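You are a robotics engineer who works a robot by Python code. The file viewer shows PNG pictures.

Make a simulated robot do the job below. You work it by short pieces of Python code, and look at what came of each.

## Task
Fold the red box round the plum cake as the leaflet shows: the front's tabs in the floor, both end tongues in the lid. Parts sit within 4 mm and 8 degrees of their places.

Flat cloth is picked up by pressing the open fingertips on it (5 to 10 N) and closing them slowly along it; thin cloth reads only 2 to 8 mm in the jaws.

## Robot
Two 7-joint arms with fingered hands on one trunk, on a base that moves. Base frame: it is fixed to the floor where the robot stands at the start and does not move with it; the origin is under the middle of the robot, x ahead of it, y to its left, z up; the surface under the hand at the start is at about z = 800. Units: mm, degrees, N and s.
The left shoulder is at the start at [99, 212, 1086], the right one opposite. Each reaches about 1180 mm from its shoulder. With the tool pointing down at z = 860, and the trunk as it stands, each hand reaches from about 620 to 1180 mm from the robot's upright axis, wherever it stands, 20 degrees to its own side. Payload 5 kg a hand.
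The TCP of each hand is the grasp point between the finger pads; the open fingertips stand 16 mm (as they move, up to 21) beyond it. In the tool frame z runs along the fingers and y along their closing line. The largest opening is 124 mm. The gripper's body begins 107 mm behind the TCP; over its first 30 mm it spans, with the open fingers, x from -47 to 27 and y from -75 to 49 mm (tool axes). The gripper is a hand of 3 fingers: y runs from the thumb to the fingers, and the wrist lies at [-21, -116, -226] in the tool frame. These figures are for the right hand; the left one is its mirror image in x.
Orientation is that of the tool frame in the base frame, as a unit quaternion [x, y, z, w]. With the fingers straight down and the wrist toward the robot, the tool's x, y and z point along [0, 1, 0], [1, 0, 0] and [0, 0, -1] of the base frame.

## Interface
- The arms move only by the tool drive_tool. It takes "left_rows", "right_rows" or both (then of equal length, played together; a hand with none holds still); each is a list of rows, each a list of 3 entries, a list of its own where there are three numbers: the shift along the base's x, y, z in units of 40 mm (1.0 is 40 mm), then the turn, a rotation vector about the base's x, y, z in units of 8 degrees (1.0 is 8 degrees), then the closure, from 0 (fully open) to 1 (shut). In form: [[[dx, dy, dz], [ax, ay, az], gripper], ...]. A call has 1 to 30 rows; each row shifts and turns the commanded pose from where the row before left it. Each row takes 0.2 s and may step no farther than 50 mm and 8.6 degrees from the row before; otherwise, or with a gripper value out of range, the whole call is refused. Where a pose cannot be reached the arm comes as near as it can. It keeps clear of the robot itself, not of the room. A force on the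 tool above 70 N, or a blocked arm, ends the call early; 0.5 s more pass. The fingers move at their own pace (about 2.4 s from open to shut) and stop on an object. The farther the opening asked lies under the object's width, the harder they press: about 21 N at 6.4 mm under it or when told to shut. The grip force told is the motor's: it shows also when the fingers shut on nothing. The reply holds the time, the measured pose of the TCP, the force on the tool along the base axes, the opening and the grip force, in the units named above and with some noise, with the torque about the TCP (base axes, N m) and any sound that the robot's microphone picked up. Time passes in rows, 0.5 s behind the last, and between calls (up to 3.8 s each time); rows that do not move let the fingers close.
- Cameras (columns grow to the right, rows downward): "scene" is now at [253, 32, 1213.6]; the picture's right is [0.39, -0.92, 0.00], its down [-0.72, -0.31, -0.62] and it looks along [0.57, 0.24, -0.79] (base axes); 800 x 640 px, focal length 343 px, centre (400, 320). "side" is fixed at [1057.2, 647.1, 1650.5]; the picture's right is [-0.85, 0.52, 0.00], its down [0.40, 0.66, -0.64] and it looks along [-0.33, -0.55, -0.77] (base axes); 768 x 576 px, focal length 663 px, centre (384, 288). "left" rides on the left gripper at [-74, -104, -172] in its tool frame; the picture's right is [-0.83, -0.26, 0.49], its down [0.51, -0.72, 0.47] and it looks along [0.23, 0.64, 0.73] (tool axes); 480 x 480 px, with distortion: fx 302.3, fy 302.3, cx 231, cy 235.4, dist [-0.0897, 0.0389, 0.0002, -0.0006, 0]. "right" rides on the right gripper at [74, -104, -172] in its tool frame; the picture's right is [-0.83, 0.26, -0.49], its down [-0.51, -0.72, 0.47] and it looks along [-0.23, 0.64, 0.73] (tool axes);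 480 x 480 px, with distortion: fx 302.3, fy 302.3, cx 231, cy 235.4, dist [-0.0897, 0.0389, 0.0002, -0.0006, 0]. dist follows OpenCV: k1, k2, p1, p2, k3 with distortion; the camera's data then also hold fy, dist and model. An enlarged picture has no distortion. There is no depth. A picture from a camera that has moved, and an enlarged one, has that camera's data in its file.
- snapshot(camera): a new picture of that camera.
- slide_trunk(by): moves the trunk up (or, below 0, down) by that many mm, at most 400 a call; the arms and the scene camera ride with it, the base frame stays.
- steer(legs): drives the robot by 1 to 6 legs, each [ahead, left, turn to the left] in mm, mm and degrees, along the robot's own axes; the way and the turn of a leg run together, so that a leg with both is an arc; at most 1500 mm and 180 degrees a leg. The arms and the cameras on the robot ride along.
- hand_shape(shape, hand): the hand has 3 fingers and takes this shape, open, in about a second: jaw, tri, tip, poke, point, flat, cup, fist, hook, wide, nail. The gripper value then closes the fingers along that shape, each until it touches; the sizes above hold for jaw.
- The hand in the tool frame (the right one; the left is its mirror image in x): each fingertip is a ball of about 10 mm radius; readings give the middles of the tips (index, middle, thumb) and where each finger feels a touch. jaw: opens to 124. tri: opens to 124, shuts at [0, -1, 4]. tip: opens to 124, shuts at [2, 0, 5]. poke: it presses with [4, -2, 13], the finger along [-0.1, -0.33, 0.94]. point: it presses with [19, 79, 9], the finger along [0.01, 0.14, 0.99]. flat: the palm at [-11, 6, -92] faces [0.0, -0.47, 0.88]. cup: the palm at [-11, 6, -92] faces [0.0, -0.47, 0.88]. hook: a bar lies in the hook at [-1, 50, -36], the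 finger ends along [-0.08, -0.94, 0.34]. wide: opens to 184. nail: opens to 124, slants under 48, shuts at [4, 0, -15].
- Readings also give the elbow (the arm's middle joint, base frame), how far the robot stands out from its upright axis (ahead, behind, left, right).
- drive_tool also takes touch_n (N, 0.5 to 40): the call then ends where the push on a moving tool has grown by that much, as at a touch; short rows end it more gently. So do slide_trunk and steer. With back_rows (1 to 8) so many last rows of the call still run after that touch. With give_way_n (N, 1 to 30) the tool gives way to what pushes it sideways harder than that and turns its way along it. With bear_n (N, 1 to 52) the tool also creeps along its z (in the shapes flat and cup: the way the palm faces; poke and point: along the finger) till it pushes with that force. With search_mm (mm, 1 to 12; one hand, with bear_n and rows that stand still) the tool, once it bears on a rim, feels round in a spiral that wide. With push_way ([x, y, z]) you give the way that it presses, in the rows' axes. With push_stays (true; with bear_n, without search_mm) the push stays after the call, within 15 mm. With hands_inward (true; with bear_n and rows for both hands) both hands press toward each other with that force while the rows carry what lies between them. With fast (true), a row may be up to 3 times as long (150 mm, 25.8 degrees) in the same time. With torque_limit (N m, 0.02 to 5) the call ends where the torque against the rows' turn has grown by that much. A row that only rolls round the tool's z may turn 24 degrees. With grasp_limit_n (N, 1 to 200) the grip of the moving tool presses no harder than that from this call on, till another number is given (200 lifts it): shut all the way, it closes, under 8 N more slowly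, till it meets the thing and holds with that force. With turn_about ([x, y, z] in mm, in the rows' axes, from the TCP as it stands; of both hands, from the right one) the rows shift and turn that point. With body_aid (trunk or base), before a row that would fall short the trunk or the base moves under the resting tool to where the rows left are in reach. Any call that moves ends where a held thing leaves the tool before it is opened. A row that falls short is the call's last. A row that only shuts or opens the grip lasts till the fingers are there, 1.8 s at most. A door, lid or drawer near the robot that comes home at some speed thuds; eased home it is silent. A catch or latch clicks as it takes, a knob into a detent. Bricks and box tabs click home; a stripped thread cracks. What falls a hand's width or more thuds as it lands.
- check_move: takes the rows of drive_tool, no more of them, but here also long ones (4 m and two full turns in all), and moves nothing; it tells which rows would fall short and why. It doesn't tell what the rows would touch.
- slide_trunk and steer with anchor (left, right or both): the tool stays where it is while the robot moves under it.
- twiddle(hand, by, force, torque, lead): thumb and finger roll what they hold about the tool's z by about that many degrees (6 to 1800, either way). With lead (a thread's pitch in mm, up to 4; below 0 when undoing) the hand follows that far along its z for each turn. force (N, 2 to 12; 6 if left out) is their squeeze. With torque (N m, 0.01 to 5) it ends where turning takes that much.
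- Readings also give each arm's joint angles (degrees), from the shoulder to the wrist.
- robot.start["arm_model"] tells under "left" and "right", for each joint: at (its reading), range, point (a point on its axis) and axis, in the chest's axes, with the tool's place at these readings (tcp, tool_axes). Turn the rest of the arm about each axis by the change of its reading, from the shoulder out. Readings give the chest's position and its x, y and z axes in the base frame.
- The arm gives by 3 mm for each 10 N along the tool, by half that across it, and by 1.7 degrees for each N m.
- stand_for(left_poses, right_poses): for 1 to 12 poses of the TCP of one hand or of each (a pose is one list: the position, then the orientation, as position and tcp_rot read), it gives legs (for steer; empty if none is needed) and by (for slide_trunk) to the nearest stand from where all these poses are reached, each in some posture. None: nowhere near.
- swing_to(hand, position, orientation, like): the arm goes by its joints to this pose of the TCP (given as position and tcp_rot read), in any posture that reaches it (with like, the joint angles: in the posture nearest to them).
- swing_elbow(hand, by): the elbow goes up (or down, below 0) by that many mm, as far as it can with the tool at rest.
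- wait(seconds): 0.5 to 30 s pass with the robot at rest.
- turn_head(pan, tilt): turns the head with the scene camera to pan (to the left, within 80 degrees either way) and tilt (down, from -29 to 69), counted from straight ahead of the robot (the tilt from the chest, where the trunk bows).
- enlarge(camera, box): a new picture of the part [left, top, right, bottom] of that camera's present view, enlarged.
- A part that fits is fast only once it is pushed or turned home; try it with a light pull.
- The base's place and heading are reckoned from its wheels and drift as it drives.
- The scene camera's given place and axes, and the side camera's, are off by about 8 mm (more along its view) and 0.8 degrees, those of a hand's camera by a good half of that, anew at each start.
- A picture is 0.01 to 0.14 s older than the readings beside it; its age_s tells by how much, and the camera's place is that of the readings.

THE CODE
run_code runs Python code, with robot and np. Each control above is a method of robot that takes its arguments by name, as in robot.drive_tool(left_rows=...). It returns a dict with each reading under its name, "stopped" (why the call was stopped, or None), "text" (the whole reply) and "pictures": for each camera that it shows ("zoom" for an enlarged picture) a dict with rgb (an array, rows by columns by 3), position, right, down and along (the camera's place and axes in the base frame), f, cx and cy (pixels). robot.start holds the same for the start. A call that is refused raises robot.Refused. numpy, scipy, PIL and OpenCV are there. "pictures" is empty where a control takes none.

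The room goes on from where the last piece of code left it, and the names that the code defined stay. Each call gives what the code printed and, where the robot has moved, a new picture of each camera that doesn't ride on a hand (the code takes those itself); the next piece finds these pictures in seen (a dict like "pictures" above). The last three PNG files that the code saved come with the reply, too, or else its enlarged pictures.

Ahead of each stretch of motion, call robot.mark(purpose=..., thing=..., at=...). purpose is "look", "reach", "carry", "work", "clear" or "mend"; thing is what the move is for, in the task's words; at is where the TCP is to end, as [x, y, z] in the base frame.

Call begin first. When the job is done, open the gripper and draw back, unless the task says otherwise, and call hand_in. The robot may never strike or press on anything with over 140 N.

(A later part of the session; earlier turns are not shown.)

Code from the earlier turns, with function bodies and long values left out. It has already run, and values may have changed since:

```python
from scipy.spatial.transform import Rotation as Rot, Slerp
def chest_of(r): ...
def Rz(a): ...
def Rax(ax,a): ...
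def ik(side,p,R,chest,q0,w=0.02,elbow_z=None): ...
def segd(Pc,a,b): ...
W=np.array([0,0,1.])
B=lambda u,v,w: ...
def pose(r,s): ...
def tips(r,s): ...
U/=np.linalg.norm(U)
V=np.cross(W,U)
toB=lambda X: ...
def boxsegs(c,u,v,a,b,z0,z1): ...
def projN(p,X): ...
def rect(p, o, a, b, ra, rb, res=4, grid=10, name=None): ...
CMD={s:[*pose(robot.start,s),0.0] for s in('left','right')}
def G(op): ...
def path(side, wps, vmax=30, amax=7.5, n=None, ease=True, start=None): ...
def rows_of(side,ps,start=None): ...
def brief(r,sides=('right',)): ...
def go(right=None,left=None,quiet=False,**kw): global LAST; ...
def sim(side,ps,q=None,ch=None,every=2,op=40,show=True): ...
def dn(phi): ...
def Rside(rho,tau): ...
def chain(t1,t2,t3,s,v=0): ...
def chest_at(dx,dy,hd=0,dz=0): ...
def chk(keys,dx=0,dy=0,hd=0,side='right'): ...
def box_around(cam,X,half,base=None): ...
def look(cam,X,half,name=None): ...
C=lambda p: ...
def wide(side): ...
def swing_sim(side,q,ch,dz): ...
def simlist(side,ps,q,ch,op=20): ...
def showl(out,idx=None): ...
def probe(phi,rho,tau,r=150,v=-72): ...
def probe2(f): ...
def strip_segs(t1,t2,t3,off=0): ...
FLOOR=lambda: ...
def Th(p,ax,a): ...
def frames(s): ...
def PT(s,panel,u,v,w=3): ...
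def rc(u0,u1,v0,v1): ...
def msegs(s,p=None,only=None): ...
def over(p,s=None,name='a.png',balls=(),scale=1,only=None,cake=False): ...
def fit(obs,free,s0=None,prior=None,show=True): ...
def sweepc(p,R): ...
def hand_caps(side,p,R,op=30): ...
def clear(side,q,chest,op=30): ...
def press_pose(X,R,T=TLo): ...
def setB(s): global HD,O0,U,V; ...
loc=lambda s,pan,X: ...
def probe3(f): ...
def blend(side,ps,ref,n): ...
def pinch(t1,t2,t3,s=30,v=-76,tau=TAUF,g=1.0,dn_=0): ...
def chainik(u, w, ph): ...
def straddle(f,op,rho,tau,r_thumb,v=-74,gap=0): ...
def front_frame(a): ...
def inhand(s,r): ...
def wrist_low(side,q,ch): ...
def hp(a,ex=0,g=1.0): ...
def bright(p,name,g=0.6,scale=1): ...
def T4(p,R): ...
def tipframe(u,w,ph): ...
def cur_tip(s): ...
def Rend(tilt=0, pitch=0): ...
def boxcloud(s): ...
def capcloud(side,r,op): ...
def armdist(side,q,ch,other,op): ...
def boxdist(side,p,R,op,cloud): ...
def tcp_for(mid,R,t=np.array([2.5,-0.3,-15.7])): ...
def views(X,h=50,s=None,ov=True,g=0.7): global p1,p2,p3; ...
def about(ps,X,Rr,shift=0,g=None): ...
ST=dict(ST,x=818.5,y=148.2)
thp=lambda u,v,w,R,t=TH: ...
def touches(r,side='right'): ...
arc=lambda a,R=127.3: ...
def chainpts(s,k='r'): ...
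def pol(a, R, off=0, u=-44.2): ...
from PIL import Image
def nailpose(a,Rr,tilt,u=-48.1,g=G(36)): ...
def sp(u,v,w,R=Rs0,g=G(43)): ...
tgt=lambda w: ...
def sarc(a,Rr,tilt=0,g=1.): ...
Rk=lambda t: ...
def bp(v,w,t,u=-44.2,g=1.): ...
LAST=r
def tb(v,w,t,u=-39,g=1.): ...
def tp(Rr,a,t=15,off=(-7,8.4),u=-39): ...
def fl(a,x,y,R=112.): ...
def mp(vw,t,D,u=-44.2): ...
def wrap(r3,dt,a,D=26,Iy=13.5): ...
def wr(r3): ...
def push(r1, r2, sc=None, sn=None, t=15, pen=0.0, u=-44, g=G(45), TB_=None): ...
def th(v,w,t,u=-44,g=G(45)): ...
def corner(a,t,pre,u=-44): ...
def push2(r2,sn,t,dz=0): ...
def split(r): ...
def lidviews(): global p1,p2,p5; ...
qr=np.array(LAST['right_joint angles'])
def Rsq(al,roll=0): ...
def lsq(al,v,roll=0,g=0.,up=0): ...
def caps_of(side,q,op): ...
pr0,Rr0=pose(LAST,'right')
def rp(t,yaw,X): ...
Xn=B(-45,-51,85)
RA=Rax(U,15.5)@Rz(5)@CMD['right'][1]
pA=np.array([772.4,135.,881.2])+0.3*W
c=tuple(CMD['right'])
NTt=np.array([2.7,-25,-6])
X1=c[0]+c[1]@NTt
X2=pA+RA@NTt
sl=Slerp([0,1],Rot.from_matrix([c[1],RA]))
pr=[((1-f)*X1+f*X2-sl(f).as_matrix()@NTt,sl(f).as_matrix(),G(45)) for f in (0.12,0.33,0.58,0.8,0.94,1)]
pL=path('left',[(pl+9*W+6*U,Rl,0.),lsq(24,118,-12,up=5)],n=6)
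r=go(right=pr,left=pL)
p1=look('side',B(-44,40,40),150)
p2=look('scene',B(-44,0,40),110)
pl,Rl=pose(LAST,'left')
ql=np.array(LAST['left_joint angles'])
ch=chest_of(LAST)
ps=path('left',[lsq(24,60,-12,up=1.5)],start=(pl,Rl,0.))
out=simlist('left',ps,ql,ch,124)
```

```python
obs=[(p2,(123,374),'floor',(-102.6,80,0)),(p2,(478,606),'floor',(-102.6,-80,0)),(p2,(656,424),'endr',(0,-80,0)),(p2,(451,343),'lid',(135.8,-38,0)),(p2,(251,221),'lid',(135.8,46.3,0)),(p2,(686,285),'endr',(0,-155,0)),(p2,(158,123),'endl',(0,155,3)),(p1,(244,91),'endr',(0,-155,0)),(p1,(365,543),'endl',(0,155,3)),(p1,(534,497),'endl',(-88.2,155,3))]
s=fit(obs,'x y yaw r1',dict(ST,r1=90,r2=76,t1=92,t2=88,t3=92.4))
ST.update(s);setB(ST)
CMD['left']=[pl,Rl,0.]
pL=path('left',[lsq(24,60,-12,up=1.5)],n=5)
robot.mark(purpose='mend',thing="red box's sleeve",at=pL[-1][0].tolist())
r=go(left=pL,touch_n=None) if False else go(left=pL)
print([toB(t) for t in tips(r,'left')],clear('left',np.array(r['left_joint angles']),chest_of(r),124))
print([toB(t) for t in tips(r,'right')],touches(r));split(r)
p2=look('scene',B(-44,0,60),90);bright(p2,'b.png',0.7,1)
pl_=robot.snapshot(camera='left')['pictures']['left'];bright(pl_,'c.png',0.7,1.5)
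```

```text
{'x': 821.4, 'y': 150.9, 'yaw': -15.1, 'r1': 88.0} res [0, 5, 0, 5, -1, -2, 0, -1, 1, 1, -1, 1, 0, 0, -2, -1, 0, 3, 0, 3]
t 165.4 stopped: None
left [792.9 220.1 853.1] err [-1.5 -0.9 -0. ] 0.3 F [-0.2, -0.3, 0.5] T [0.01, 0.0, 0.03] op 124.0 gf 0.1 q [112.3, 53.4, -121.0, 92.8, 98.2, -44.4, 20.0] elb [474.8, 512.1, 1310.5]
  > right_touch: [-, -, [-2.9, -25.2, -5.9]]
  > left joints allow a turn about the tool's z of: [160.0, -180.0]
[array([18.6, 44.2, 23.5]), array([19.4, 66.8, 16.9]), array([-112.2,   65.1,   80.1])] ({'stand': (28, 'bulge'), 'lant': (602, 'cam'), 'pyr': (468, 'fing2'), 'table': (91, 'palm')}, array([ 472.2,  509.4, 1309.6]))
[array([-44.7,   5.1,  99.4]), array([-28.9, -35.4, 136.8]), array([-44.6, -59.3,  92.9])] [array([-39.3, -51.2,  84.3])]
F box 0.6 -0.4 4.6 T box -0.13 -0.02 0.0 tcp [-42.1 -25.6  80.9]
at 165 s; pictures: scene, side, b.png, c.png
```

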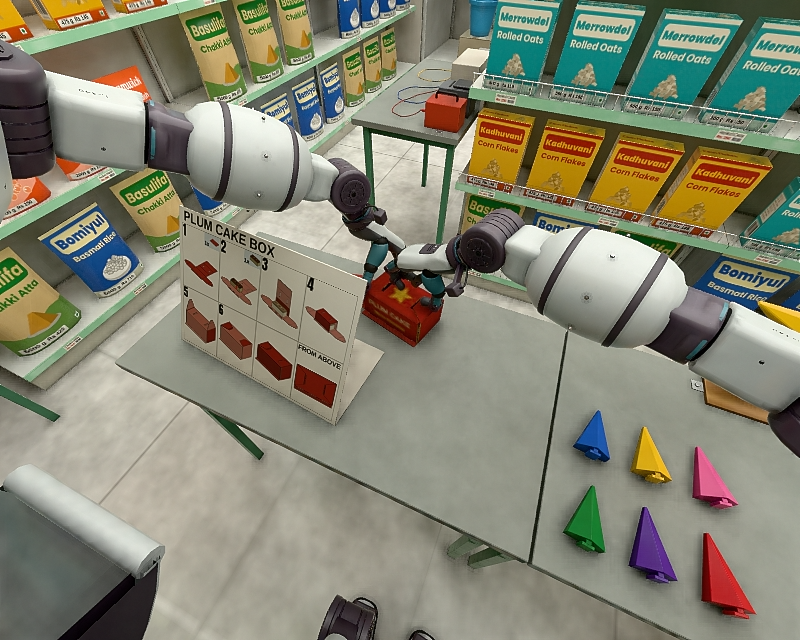

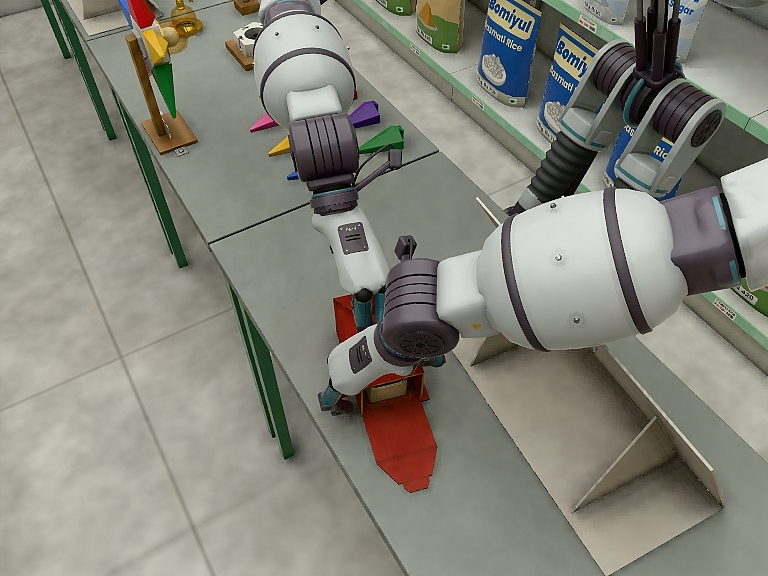

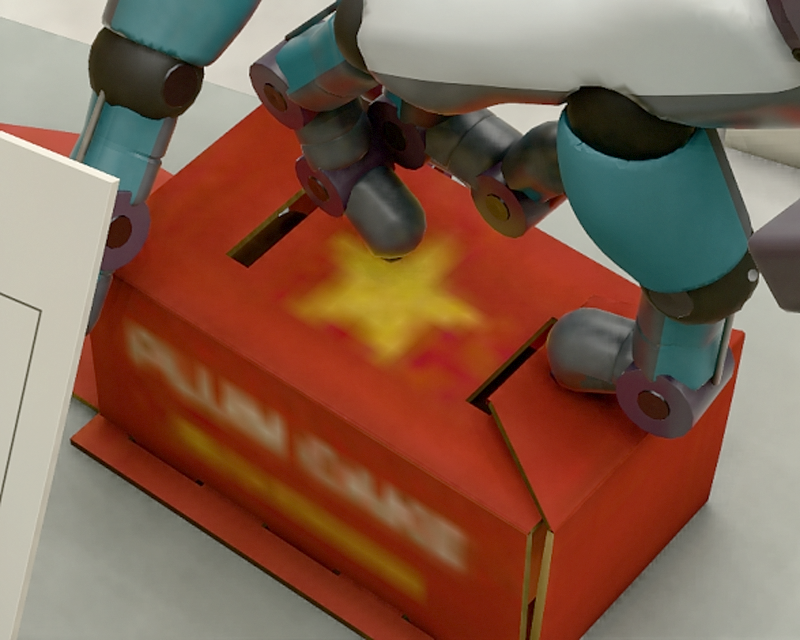

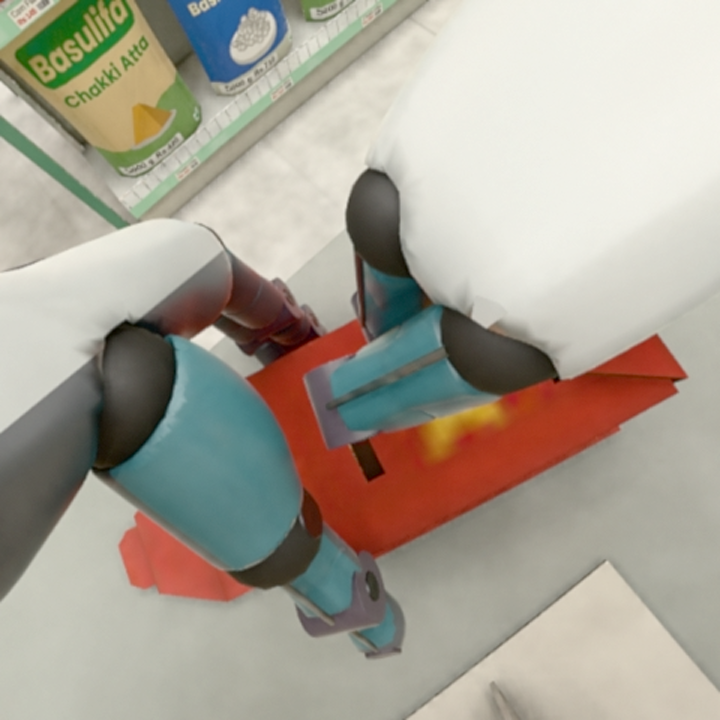

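```python
def shearviews():
    return look('side',B(-44,78,35),55),look('scene',B(-75,-60,60),32)
A1,A2=shearviews()
c=tuple(CMD['left'])
robot.mark(purpose='mend',thing="red box's sleeve",at=c[0].tolist())
r=go(left=[(c[0]+0.7*U,c[1],G(85))]*4,grasp_limit_n=10)
print([toB(t) for t in tips(r,'left')],touches(r,'left'))
print([toB(t) for t in tips(r,'right')],touches(r));split(r)
B1,B2=shearviews()
def pair(a,b,name,g=0.6):
    Image.fromarray((255*(np.hstack([a['rgb'],b['rgb']])/255.)**g).astype(np.uint8)).save(name)
pair(A1,B1,'a.png');pair(A2,B2,'b.png')
```

```text
t 167.2 stopped: None
left [793.6 220.7 852.7] err [-1.5 -0.1 -0.4] 0.4 F [-0.3, 1.5, 1.9] T [-0.06, -0.1, 0.05] op 100.5 gf 10.1 q [112.2, 53.4, -121.0, 92.7, 98.1, -44.2, 19.9] elb [474.2, 508.5, 1308.7]
  > left_mean force: [-0.47, 0.77, 2.53]
  > left_touch: [[-7.7, 52.3, 7.2], [14.9, 52.9, 8.2], [-0.1, -52.1, -1.4]]
  > right_mean force: [0.9, -0.55, 5.07]
  > right_touch: [-, -, [-1.6, -25.3, -6.2]]
  > left joints allow a turn about the tool's z of: [160.0, -180.0]
[array([ 7.6, 46.1, 26.6]), array([ 8.7, 68.4, 21.1]), array([-100.7,   65.3,   73.1])] [array([ 0. , 46.8, 27.4]), array([ 0.3, 68.7, 21.6]), array([-92.2,  64.8,  74.4])]
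[array([-44.8,   4.9,  99.1]), array([-28.9, -35.6, 136.5]), array([-44.6, -59.5,  92.6])] [array([-40.6, -51.6,  84.3])]
F box 1.0 -0.3 5.1 T box -0.1 -0.01 0.02 tcp [-42.1 -25.8  80.6]
at 167 s; pictures: scene, side, a.png, b.png
```

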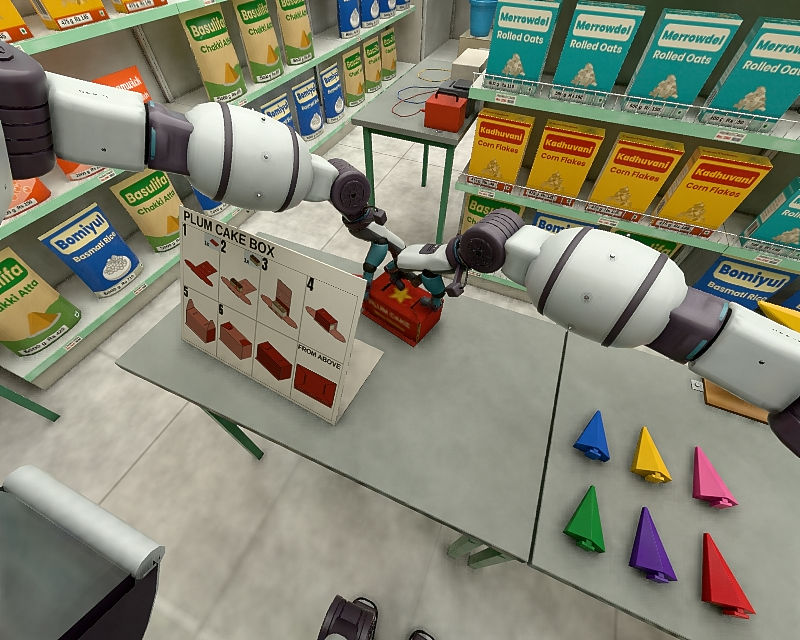

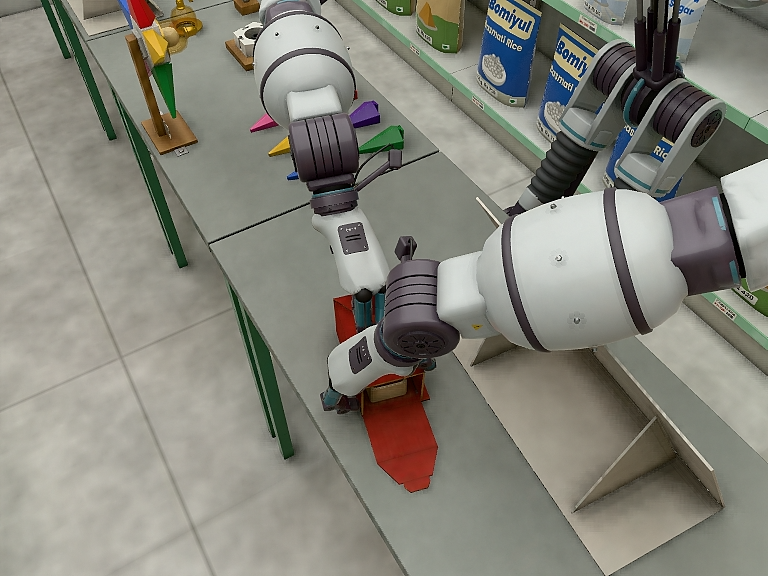

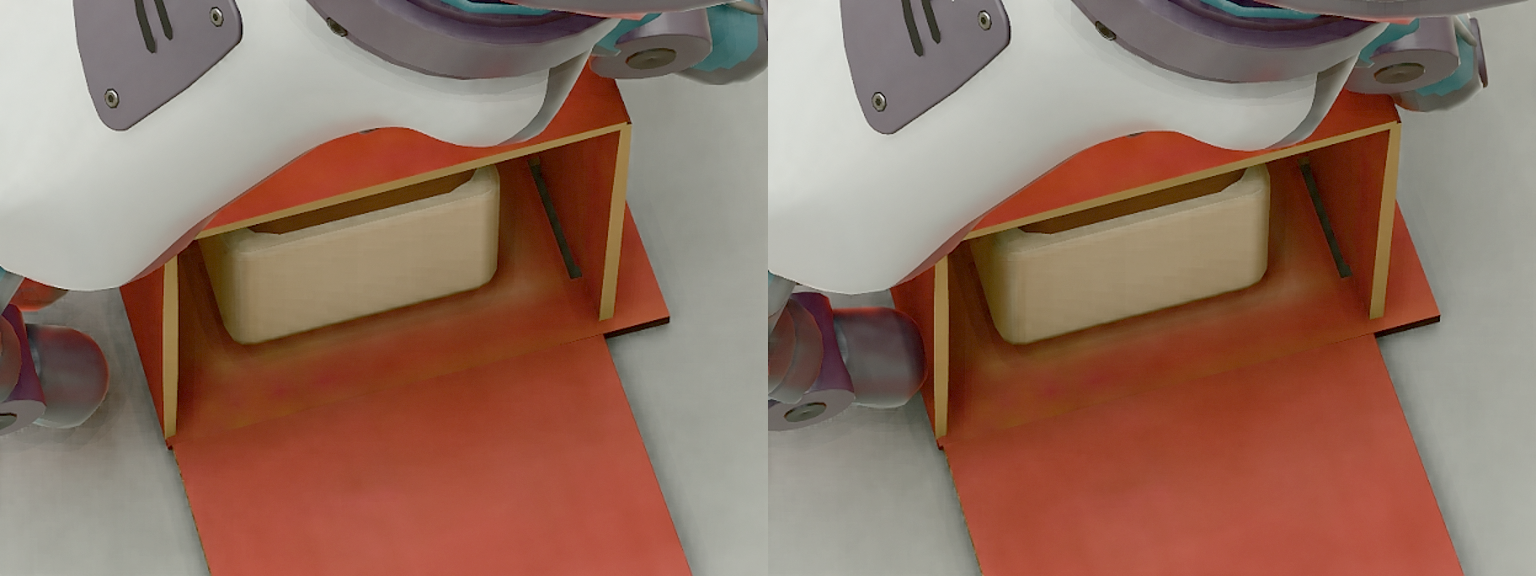

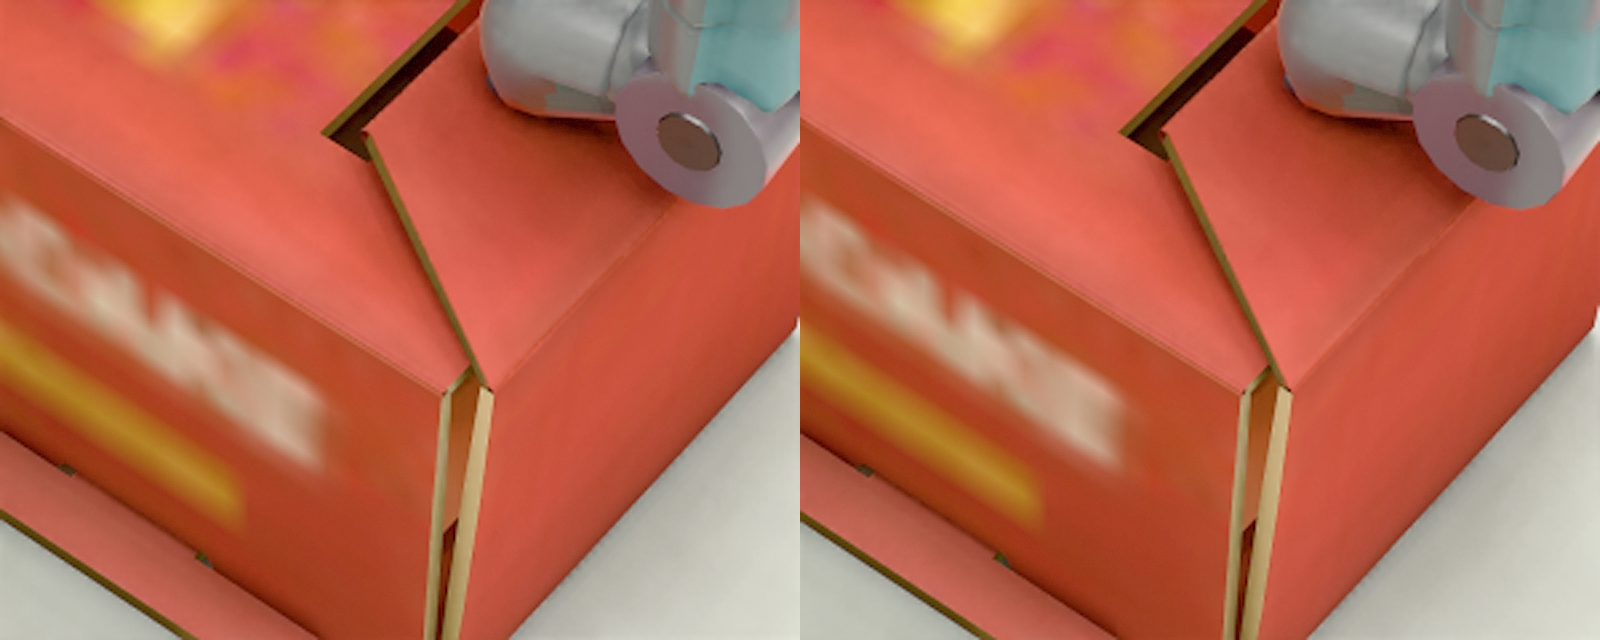

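```python
c=tuple(CMD['left'])
robot.mark(purpose='work',thing="red box's right end tongue into the lid",at=(pose(LAST,'right')[0]-6*W+2*V).tolist())
r=go(left=[(c[0],c[1],G(80))]*2,grasp_limit_n=18)
B1,B2=shearviews()
c=tuple(CMD['right'])
ps=[(c[0]-d*W+dv*V,c[1],c[2]) for d,dv in ((2,0.5),(4,1.5),(6,2.7),(8,3.7),(9.5,4.3),(11,4.6))]
r=go(right=ps+[ps[-1]]*2,touch_n=17)
print([toB(t) for t in tips(r,'right')],touches(r));split(r)
C1,C2=shearviews()
pair(A1,C1,'a.png');pair(B2,C2,'b.png')
```

```text
t 167.8 stopped: None
left [793.6 220.7 852.8] err [-1.5 -0.1 -0.3] 0.6 F [-1.0, 1.5, 2.7] T [-0.01, -0.16, 0.09] op 99.5 gf 18.3 q [112.3, 53.5, -121.0, 92.7, 98.0, -44.1, 20.1] elb [473.4, 509.6, 1308.8]
  > left_mean force: [-0.72, 0.42, 2.32]
  > left_touch: [[-8.8, 52.1, 7.3], [14.7, 51.8, 8.1], [-0.2, -52.3, -1.0]]
  > right_mean force: [-0.08, 0.41, 4.39]
  > right_touch: [-, -, [-3.7, -25.1, -6.1]]
  > left joints allow a turn about the tool's z of: [160.0, -180.0]
t 169.6 stopped: None
right [774.2 139.  875.7] err [ 0.6 -0.4  5.2] 0.4 F [-1.7, -3.4, 14.6] T [-0.46, 0.13, -0.04] op 45.6 gf 0.1 q [86.5, 19.2, -86.7, 90.7, 71.1, -44.0, -4.4] elb [593.2, -401.9, 1132.3]
  > left_mean force: [0.77, 1.47, 0.14]
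  > left_touch: [[-8.1, 52.1, 7.3], [14.1, 52.3, 7.6], [0.2, -52.7, -0.9]]
  > right_mean force: [-1.64, -4.23, 14.41]
  > right_touch: [-, -, [1.6, -35.1, -7.1]]
  > right joints allow a turn about the tool's z of: [120.0, -150.0]
  > heard: click
[array([-45. ,   7.1,  93.9]), array([-29.2, -33.1, 131.7]), array([-44.6, -58.8,  89. ])] [array([-44.2, -59.3,  79.7])]
F box -0.5 -4.5 14.4 T box -0.48 0.01 -0.04 tcp [-42.5 -23.7  75.7]
at 170 s; pictures: scene, side, a.png, b.png
```

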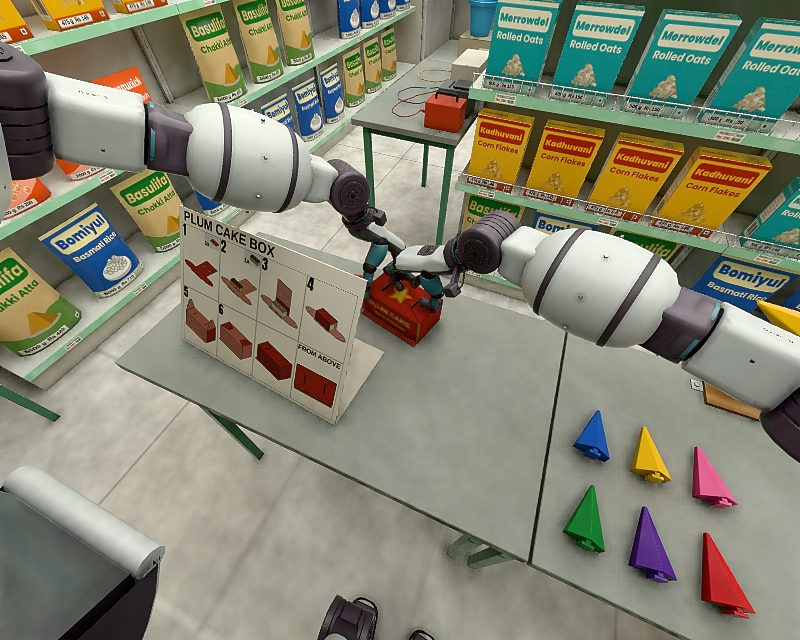

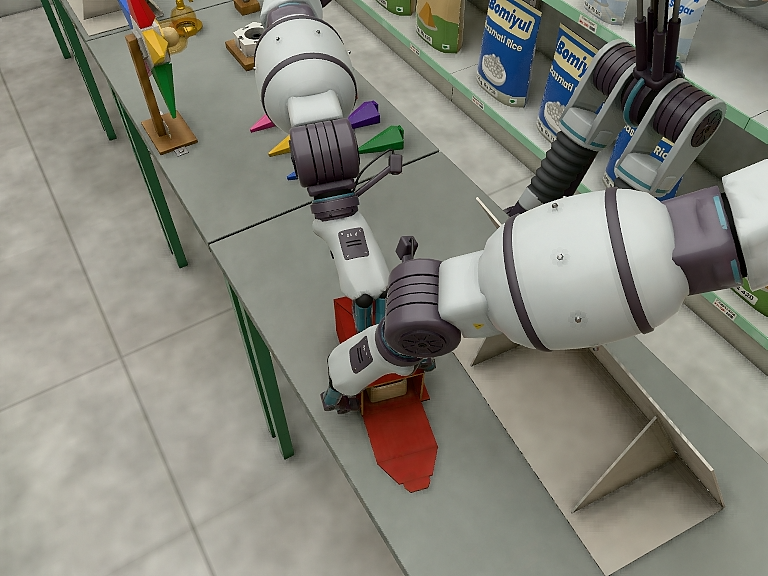

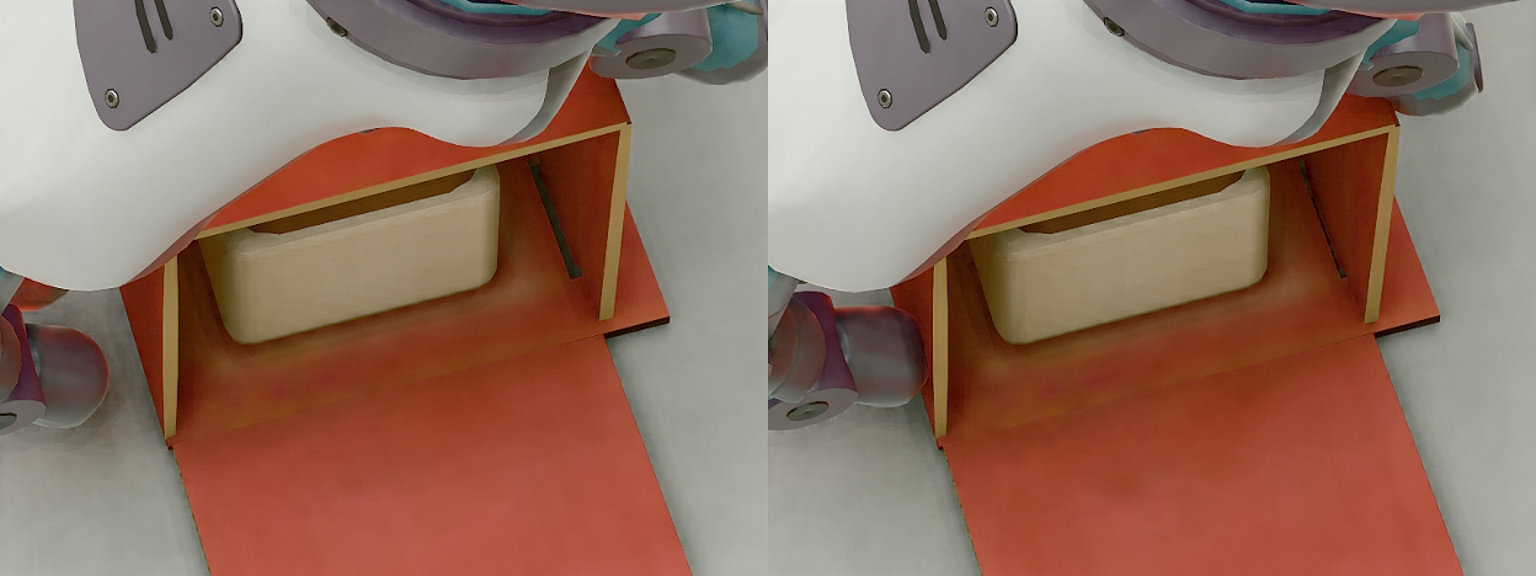

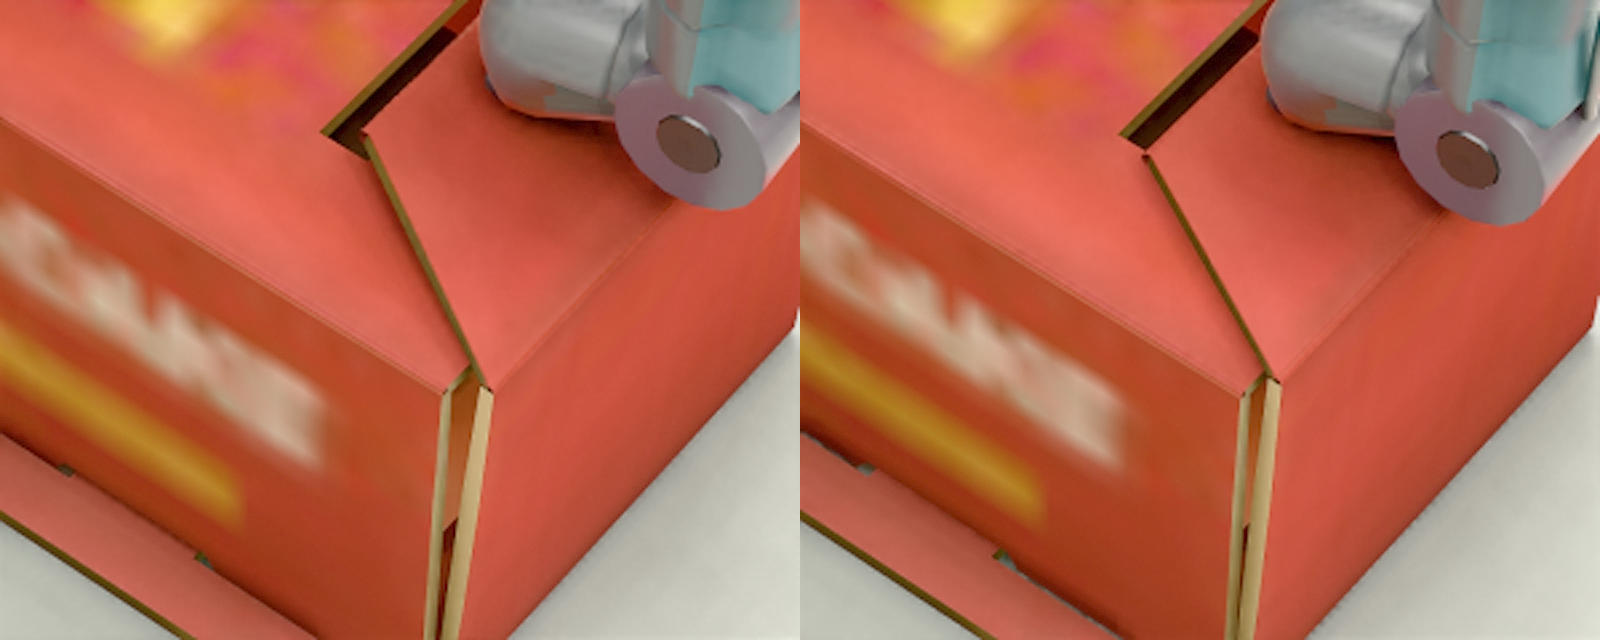

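```python
cl=tuple(CMD['left']);cr=tuple(CMD['right'])
robot.mark(purpose='clear',thing="red box's right end flap",at=(cr[0]+22*W).tolist())
r=go(left=[(cl[0],cl[1],0.)]*5,right=[cr]+[(cr[0]+d*W-dv*V,cr[1],cr[2]) for d,dv in((3,1),(8,2.5),(15,5),(22,8))])
D1,D2=shearviews()
pair(C1,D1,'a.png');pair(C2,D2,'b.png')
p2=look('scene',B(-44,0,50),100);bright(p2,'c.png',0.7,1)
```

```text
t 176.6 stopped: None
right [773.3 130.4 891.6] err [ 1.8 -1.3 -0.9] 0.7 F [0.2, 0.8, 0.2] T [-0.05, -0.02, 0.01] op 44.2 gf 0.1 q [88.0, 20.9, -86.5, 93.3, 71.6, -44.2, -3.3] elb [592.9, -416.7, 1141.4]
left [794.3 219.8 853.3] err [-0.8 -1.   0.2] 0.3 F [0.1, 0.2, -0.8] T [0.02, -0.01, -0.01] op 118.1 gf 0.0 q [112.7, 53.6, -120.9, 92.9, 98.2, -44.7, 20.0] elb [475.4, 510.4, 1308.8]
  > left joints allow a turn about the tool's z of: [160.0, -180.0]
  > right joints allow a turn about the tool's z of: [120.0, -150.0]
at 181 s; pictures: scene, side, a.png, b.png, c.png
```

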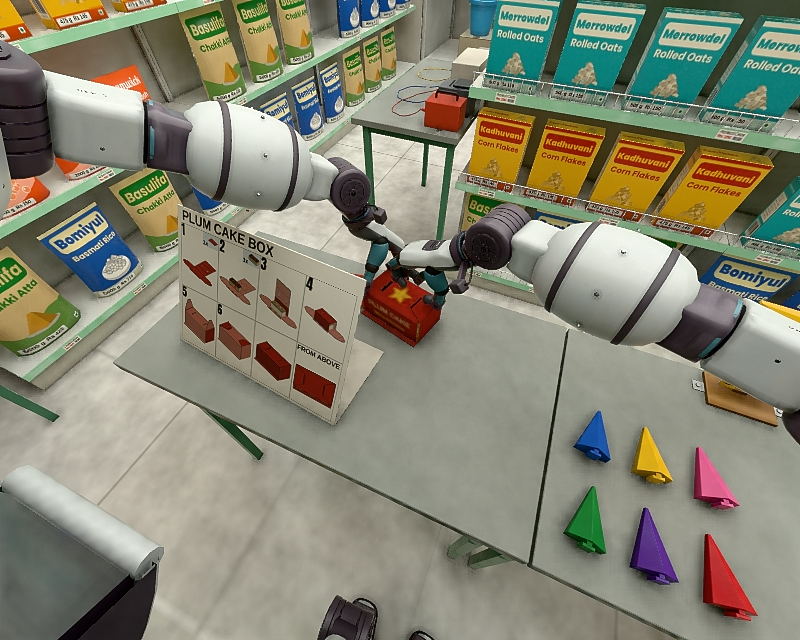

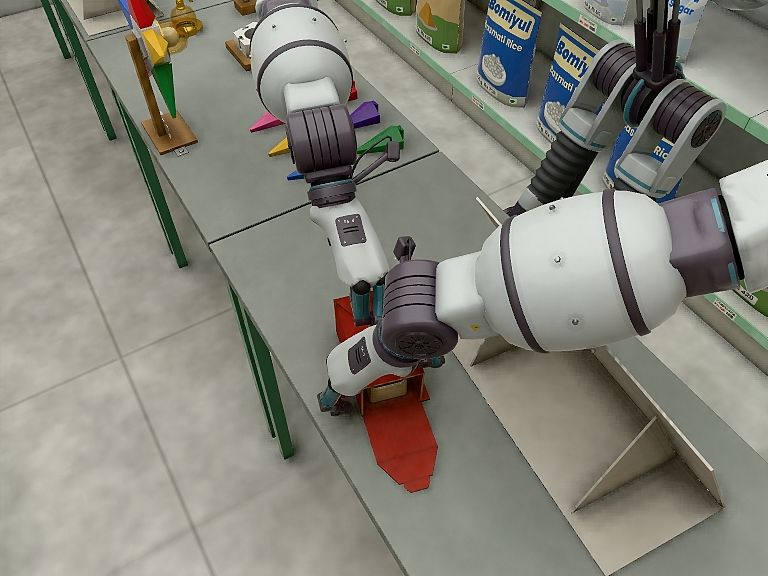

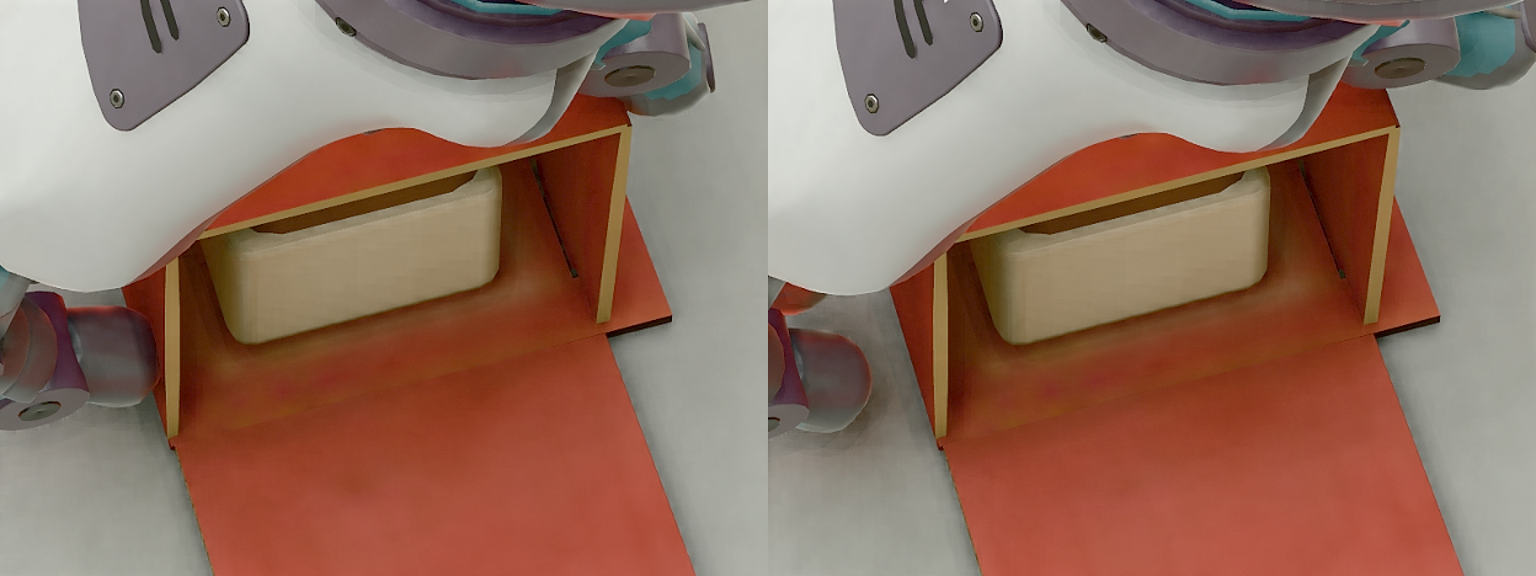

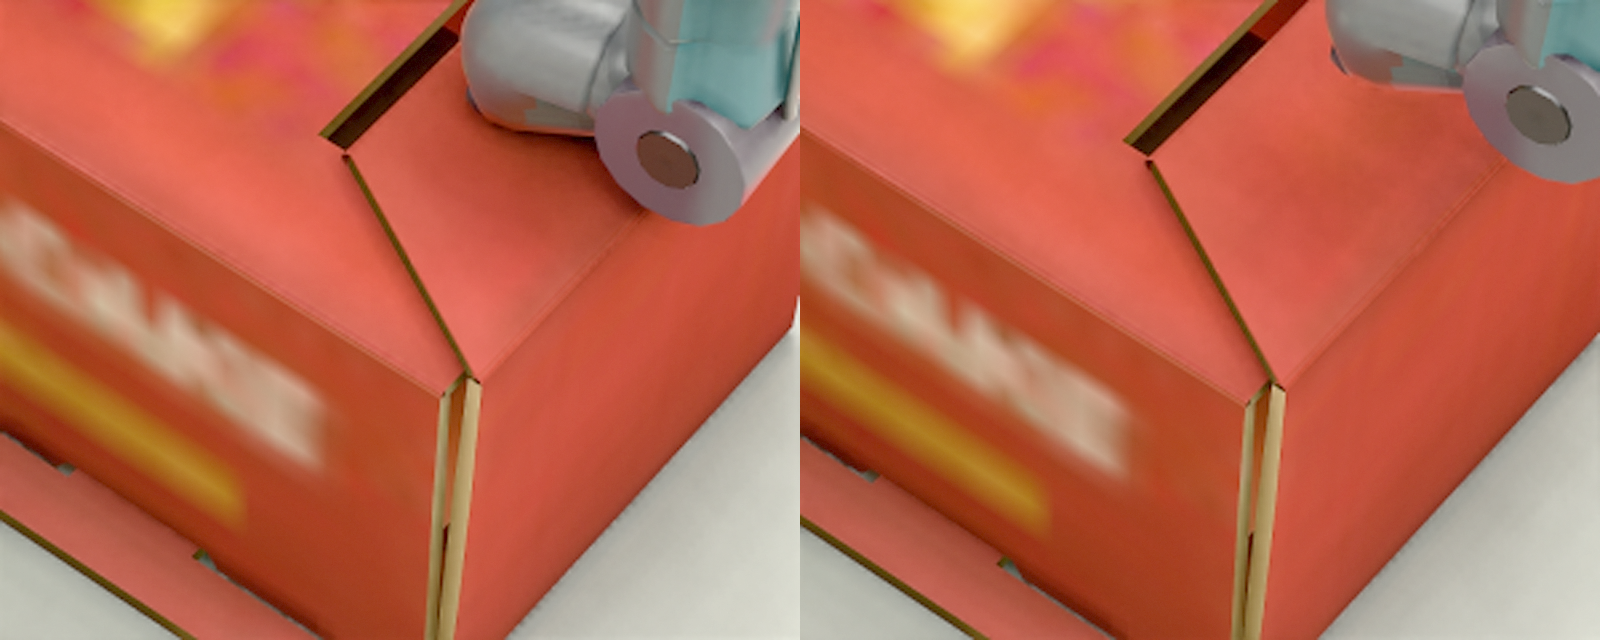

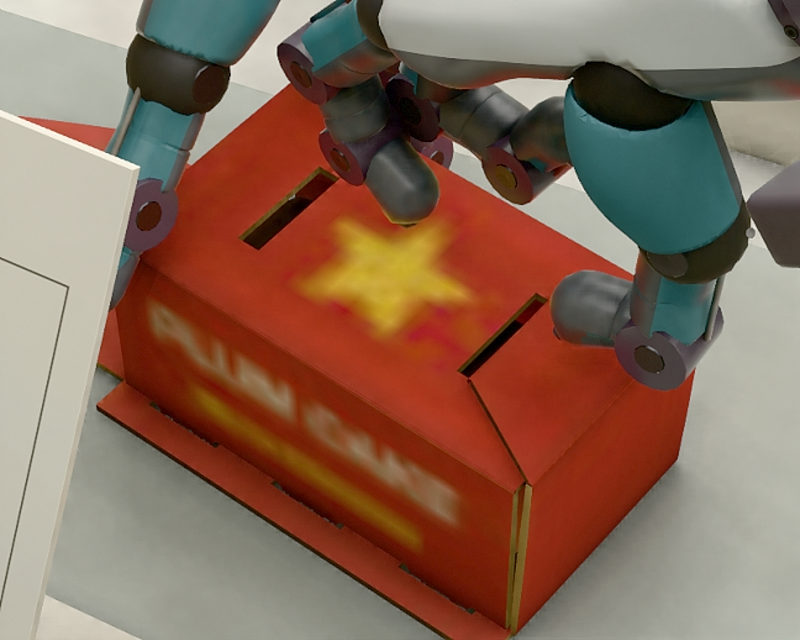

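```python
obs=[(p2,(97,405),'floor',(-102.6,80,3)),(p2,(679,457),'endr',(0,-80,0)),(p2,(457,370),'lid',(135.8,-38,0)),(p2,(240,239),'lid',(135.8,46.3,0)),(p2,(254,249),'lid',(135.8,38,0)),(p2,(322,167),'lid',(95.8,46.3,0)),(p2,(539,293),'lid',(95.8,-38,0)),(p2,(470,378),'flapr',(-68,-192,0)),(p2,(531,486),'endr',(-88.2,-155,0)),
(D1,(672,317),'floor',(-102.6,80,3)),(D1,(171,446),'floor',(0,80,3)),(D1,(628,124),'lid',(160,78,0)),(D1,(603,324),'front',(230.5,78,1.5))]
s=fit(obs[:-1],'x y yaw r1 t1',dict(ST,r1=89,r2=91,t1=92,t2=88,t3=92.4))
s['t2']=180-s['t1'];s['r2']=180-s['r1'];ST.update(s);setB(ST)
ch=chest_of(LAST);ql=np.array(LAST['left_joint angles']);qr=np.array(LAST['right_joint angles'])
pl,Rl=pose(LAST,'left');pr,Rr=pose(LAST,'right');CMD['left'][0]=pl;CMD['right'][0]=pr
Cb=B(-44.8,0,0)
def rgrasp(al,w,yaw=0,shift=0,g=0.):
    R=Rz(yaw)@Rsq(al);return (Cb+w*W+shift-R@np.array([-3,0,3.5]),R,g)
# left: withdraw and roll by 180 deg
def lpose(v,w,turn,al=24,roll=-12,u=-44.8,g=0.):
    R=Rax(U,roll)@Rz(turn)@Rsq(al);return (B(u,v,w)-R@np.array([0,0,3.5]),R,g)
pL=path('left',[lpose(95,85,0),lpose(165,135,40),lpose(205,150,110),lpose(210,150,180)],amax=8)
Rh=Slerp([0,1],Rot.from_matrix([Rr,Rsq(18)]))
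pR=path('right',[(B(-44,-45,125),Rh(0.2).as_matrix(),G(45)),(B(-44,-25,140),Rh(0.7).as_matrix(),G(45)),rgrasp(18,135,g=G(45))],n=len(pL))
oL=simlist('left',pL,ql,ch,124);oR=simlist('right',pR,qr,ch,124)
for i in range(0,len(pL),2): print(i,oL[i][0].round().astype(int),oL[i][2].round(),oL[i][3],'|',oR[i][0].round().astype(int),oR[i][2].round(),oR[i][3],armdist('right',oR[i][0],ch,caps_of('left',oL[i][0],124),60))
print(len(pL))
pG=path('right',[rgrasp(18,44)],start=pR[-1])
pT=[rgrasp(18,59,-a) for a in np.arange(0,181,7.5)]
oG=simlist('right',pG+pT,oR[-1][0],ch,110);cl_=caps_of('left',oL[-1][0],124)
for i in range(0,len(oG),2): print(i,oG[i][0].round().astype(int),oG[i][2].round(),oG[i][3],armdist('right',oG[i][0],ch,cl_,110))
```

```text
{'x': 821.8, 'y': 151.7, 'yaw': -15.1, 'r1': 89.5, 't1': 92.2} res [-1, -1, 1, 1, -2, 0, -2, -1, 4, 2, -2, -1, -3, -2, -2, -2, 2, 1, -1, -2, 0, -1, -1, 0]
0 [ 113   54 -121   92   99  -46   19] [ 470.  513. 1311.] (35, 'bulge') | [ 88  21 -86  94  70 -45   0] [ 593. -418. 1144.] (112, 'cam') (26, 'fing1', 'palm')
2 [ 115   56 -120   91  101  -48   16] [ 460.  521. 1318.] (49, 'bulge') | [ 89  21 -86  96  66 -47   7] [ 593. -421. 1147.] (105, 'cam') (49, 'fing1', 'palm')
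4 [ 117   57 -120   91  101  -50   22] [ 451.  528. 1327.] (62, 'bulge') | [ 89  22 -85  97  63 -50  14] [ 593. -424. 1150.] (98, 'cam') (80, 'fing1', 'palm')
6 [ 119   58 -121   90  101  -53   33] [ 442.  534. 1337.] (76, 'bulge') | [ 89  22 -85  99  60 -53  22] [ 594. -424. 1151.] (89, 'cam') (108, 'fing1', 'thumb1')
8 [ 121   59 -123   89  100  -56   45] [ 435.  538. 1346.] (88, 'bulge') | [ 89  21 -84 100  56 -56  30] [ 595. -419. 1150.] (78, 'cam') (116, 'fing1', 'thumb2')
10 [ 123   59 -125   89   98  -58   59] [ 431.  540. 1353.] (95, 'bulge') | [ 89  20 -83 100  53 -61  38] [ 598. -411. 1150.] (67, 'cam') (116, 'fing1', 'thumb2')
12 [ 125   59 -126   89   98  -61   74] [ 430.  540. 1360.] (102, 'bulge') | [ 89  19 -83 100  51 -65  46] [ 601. -400. 1150.] (58, 'cam') (116, 'fing1', 'thumb2')
14 [ 126   59 -127   88   99  -65   89] [ 431.  538. 1366.] (107, 'bulge') | [ 89  17 -83  99  49 -70  53] [ 604. -386. 1150.] (54, 'cam') (116, 'fing1', 'thumb2')
16 [ 127   58 -129   88  100  -68  104] [ 434.  535. 1371.] (112, 'bulge') | [ 89  15 -82  98  48 -75  60] [ 608. -371. 1150.] (58, 'cam') (119, 'fing1', 'thumb2')
18 [ 128   57 -130   87  102  -71  119] [ 439.  531. 1375.] (116, 'bulge') | [ 89  13 -82  97  48 -80  67] [ 611. -355. 1150.] (66, 'cam') (124, 'fing1', 'thumb2')
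20 [ 128   56 -131   86  105  -73  133] [ 445.  527. 1378.] (119, 'bulge') | [ 89  11 -81  95  48 -84  72] [ 613. -339. 1150.] (75, 'cam') (133, 'fing1', 'thumb2')
22 [ 128   55 -131   86  108  -75  146] [ 450.  522. 1381.] (120, 'fing1') | [ 89   9 -81  93  48 -88  78] [ 615. -322. 1149.] (85, 'cam') (144, 'fing1', 'thumb2')
24 [ 128   55 -132   85  112  -76  157] [ 455.  518. 1382.] (115, 'fing1') | [ 89   7 -81  91  48 -91  82] [ 616. -306. 1149.] (93, 'wrist') (133, 'cam', 'flange')
26 [ 128   54 -132   84  115  -77  166] [ 460.  514. 1383.] (116, 'fing1') | [ 89   6 -80  88  49 -94  86] [ 616. -292. 1148.] (94, 'wrist') (115, 'cam', 'flange')
28 [ 134   49 -144   83  125  -72  171] [ 476.  491. 1420.] (115, 'palm') | [ 89   4 -80  86  49 -96  89] [ 616. -279. 1148.] (96, 'wrist') (101, 'cam', 'flange')
30 [ 134   48 -146   80  131  -73  171] [ 485.  483. 1422.] (119, 'palm') | [ 89   3 -79  85  49 -98  91] [ 616. -269. 1148.] (94, 'thumb2') (102, 'cam', 'flange')
31
0 [ 89   3 -80  84  49 -97  91] [ 614. -269. 1144.] (93, 'wrist') (102, 'cam', 'flange')
2 [ 87   3 -81  83  47 -95  91] [ 609. -268. 1131.] (76, 'wrist') (103, 'cam', 'flange')
4 [ 85   3 -82  82  46 -93  91] [ 603. -267. 1117.] (62, 'wrist') (97, 'cam', 'palm')
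6 [ 84   3 -83  80  45 -91  91] [ 599. -266. 1107.] (55, 'wrist') (93, 'cam', 'palm')
8 [ 84   2 -82  81  45 -95  98] [ 600. -261. 1109.] (59, 'wrist') (91, 'cam', 'palm')
10 [  83    0  -80   79   44 -101  111] [ 594. -247. 1099.] (59, 'wrist') (88, 'cam', 'palm')
12 [  81   -2  -77   77   43 -106  123] [ 588. -232. 1089.] (61, 'wrist') (92, 'cam', 'palm')
14 [  79   -3  -74   75   43 -111  136] [ 580. -216. 1078.] (52, 'bulge') (105, 'cam', 'palm')
16 [  79   -5  -73   72   45 -114  150] [ 577. -204. 1077.] (47, 'bulge') (106, 'wrist', 'flange')
18 [  81   -6  -74   70   52 -114  166] [ 583. -198. 1090.] (50, 'bulge') (98, 'wrist', 'flange')
20 [  79   -7  -69   65   51 -114  171] [ 574. -186. 1079.] (58, 'bulge') (97, 'wrist', 'flange')
22 [  71  -10  -55   63   38 -114  171] [ 540. -164. 1035.] (60, 'bulge') (112, 'wrist', 'flange')
24 [  50  -22  -29   76   -5 -114  171] [409. -85. 947.] (12, 'bulge') (146, 'wrist', 'palm')
26 [  47  -22  -26   81   -5 -114  171] [390. -86. 934.] (33, 'bulge') (179, 'wrist', 'palm')
28 [  44  -22  -22   84   -5 -114  171] [376. -88. 925.] (54, 'bulge') (210, 'wrist', 'palm')
30 [  43  -22  -19   87   -4 -114  171] [365. -90. 918.] (53, 'elbow') (236, 'thumb2', 'fing2')
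at 181 s; pictures: none, as the robot has not moved
```

```python
for al in (18,25):
    pR=path('right',[(B(-44,-45,125),Rh(0.2).as_matrix(),G(45)),(B(-44,-25,140),Rh(0.7).as_matrix(),G(45)),rgrasp(al,135,g=G(45))],n=6,amax=30) if False else [(B(-44,-45,125),Rh(0.2).as_matrix(),0),(B(-44,-25,140),Rh(0.7).as_matrix(),0),rgrasp(al,135),rgrasp(al,44)]
    pT=[rgrasp(al,59,-a) for a in np.arange(0,181,15)]
    print(robot.check_move(right_rows=rows_of('right',pR+pT))['text'])
print(robot.check_move(left_rows=rows_of('left',[lpose(95,85,0),lpose(165,135,40),lpose(205,150,110),lpose(210,150,180),lpose(65,50,180)]))['text'])
```

```text
right hand would fall short: row 4, 5, 6, 7, 8, 9, 10, 11, 12, 13, 14, 15, 16, 17 (row 4: the arm would meet the other arm; short by 37.0 mm and 0.0 degrees; another posture of the arm reaches the last pose; with body_aid the robot looks for a place from which the rows are in reach)
right fingertips at the last pose, as now bent (base frame): [[740.0, 169.0, 865.0], [765.0, 179.0, 916.0], [800.0, 153.0, 886.0]]
right hand would fall short: row 4, 5, 6, 7, 8, 9, 10, 11, 12, 13, 14, 15, 16, 17 (row 4: the arm would meet the other arm; short by 36.0 mm and 0.0 degrees; the last pose is in reach with the trunk moved by -50.0 mm; with body_aid the robot looks for a place from which the rows are in reach)
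right fingertips at the last pose, as now bent (base frame): [[740.0, 168.0, 861.0], [759.0, 180.0, 914.0], [796.0, 153.0, 889.0]]
left hand would fall short: row 4, 5 (row 4: joint 3, 7 at its end (1 is at the shoulder); short by 1.0 mm and 4.0 degrees; another posture of the arm reaches the last pose; with body_aid the robot looks for a place from which the rows are in reach)
left fingertips at the last pose, as now bent (base frame): [[732.0, 246.0, 819.0], [725.0, 223.0, 823.0], [859.0, 216.0, 880.0]]
at 183 s; pictures: scene, side
```

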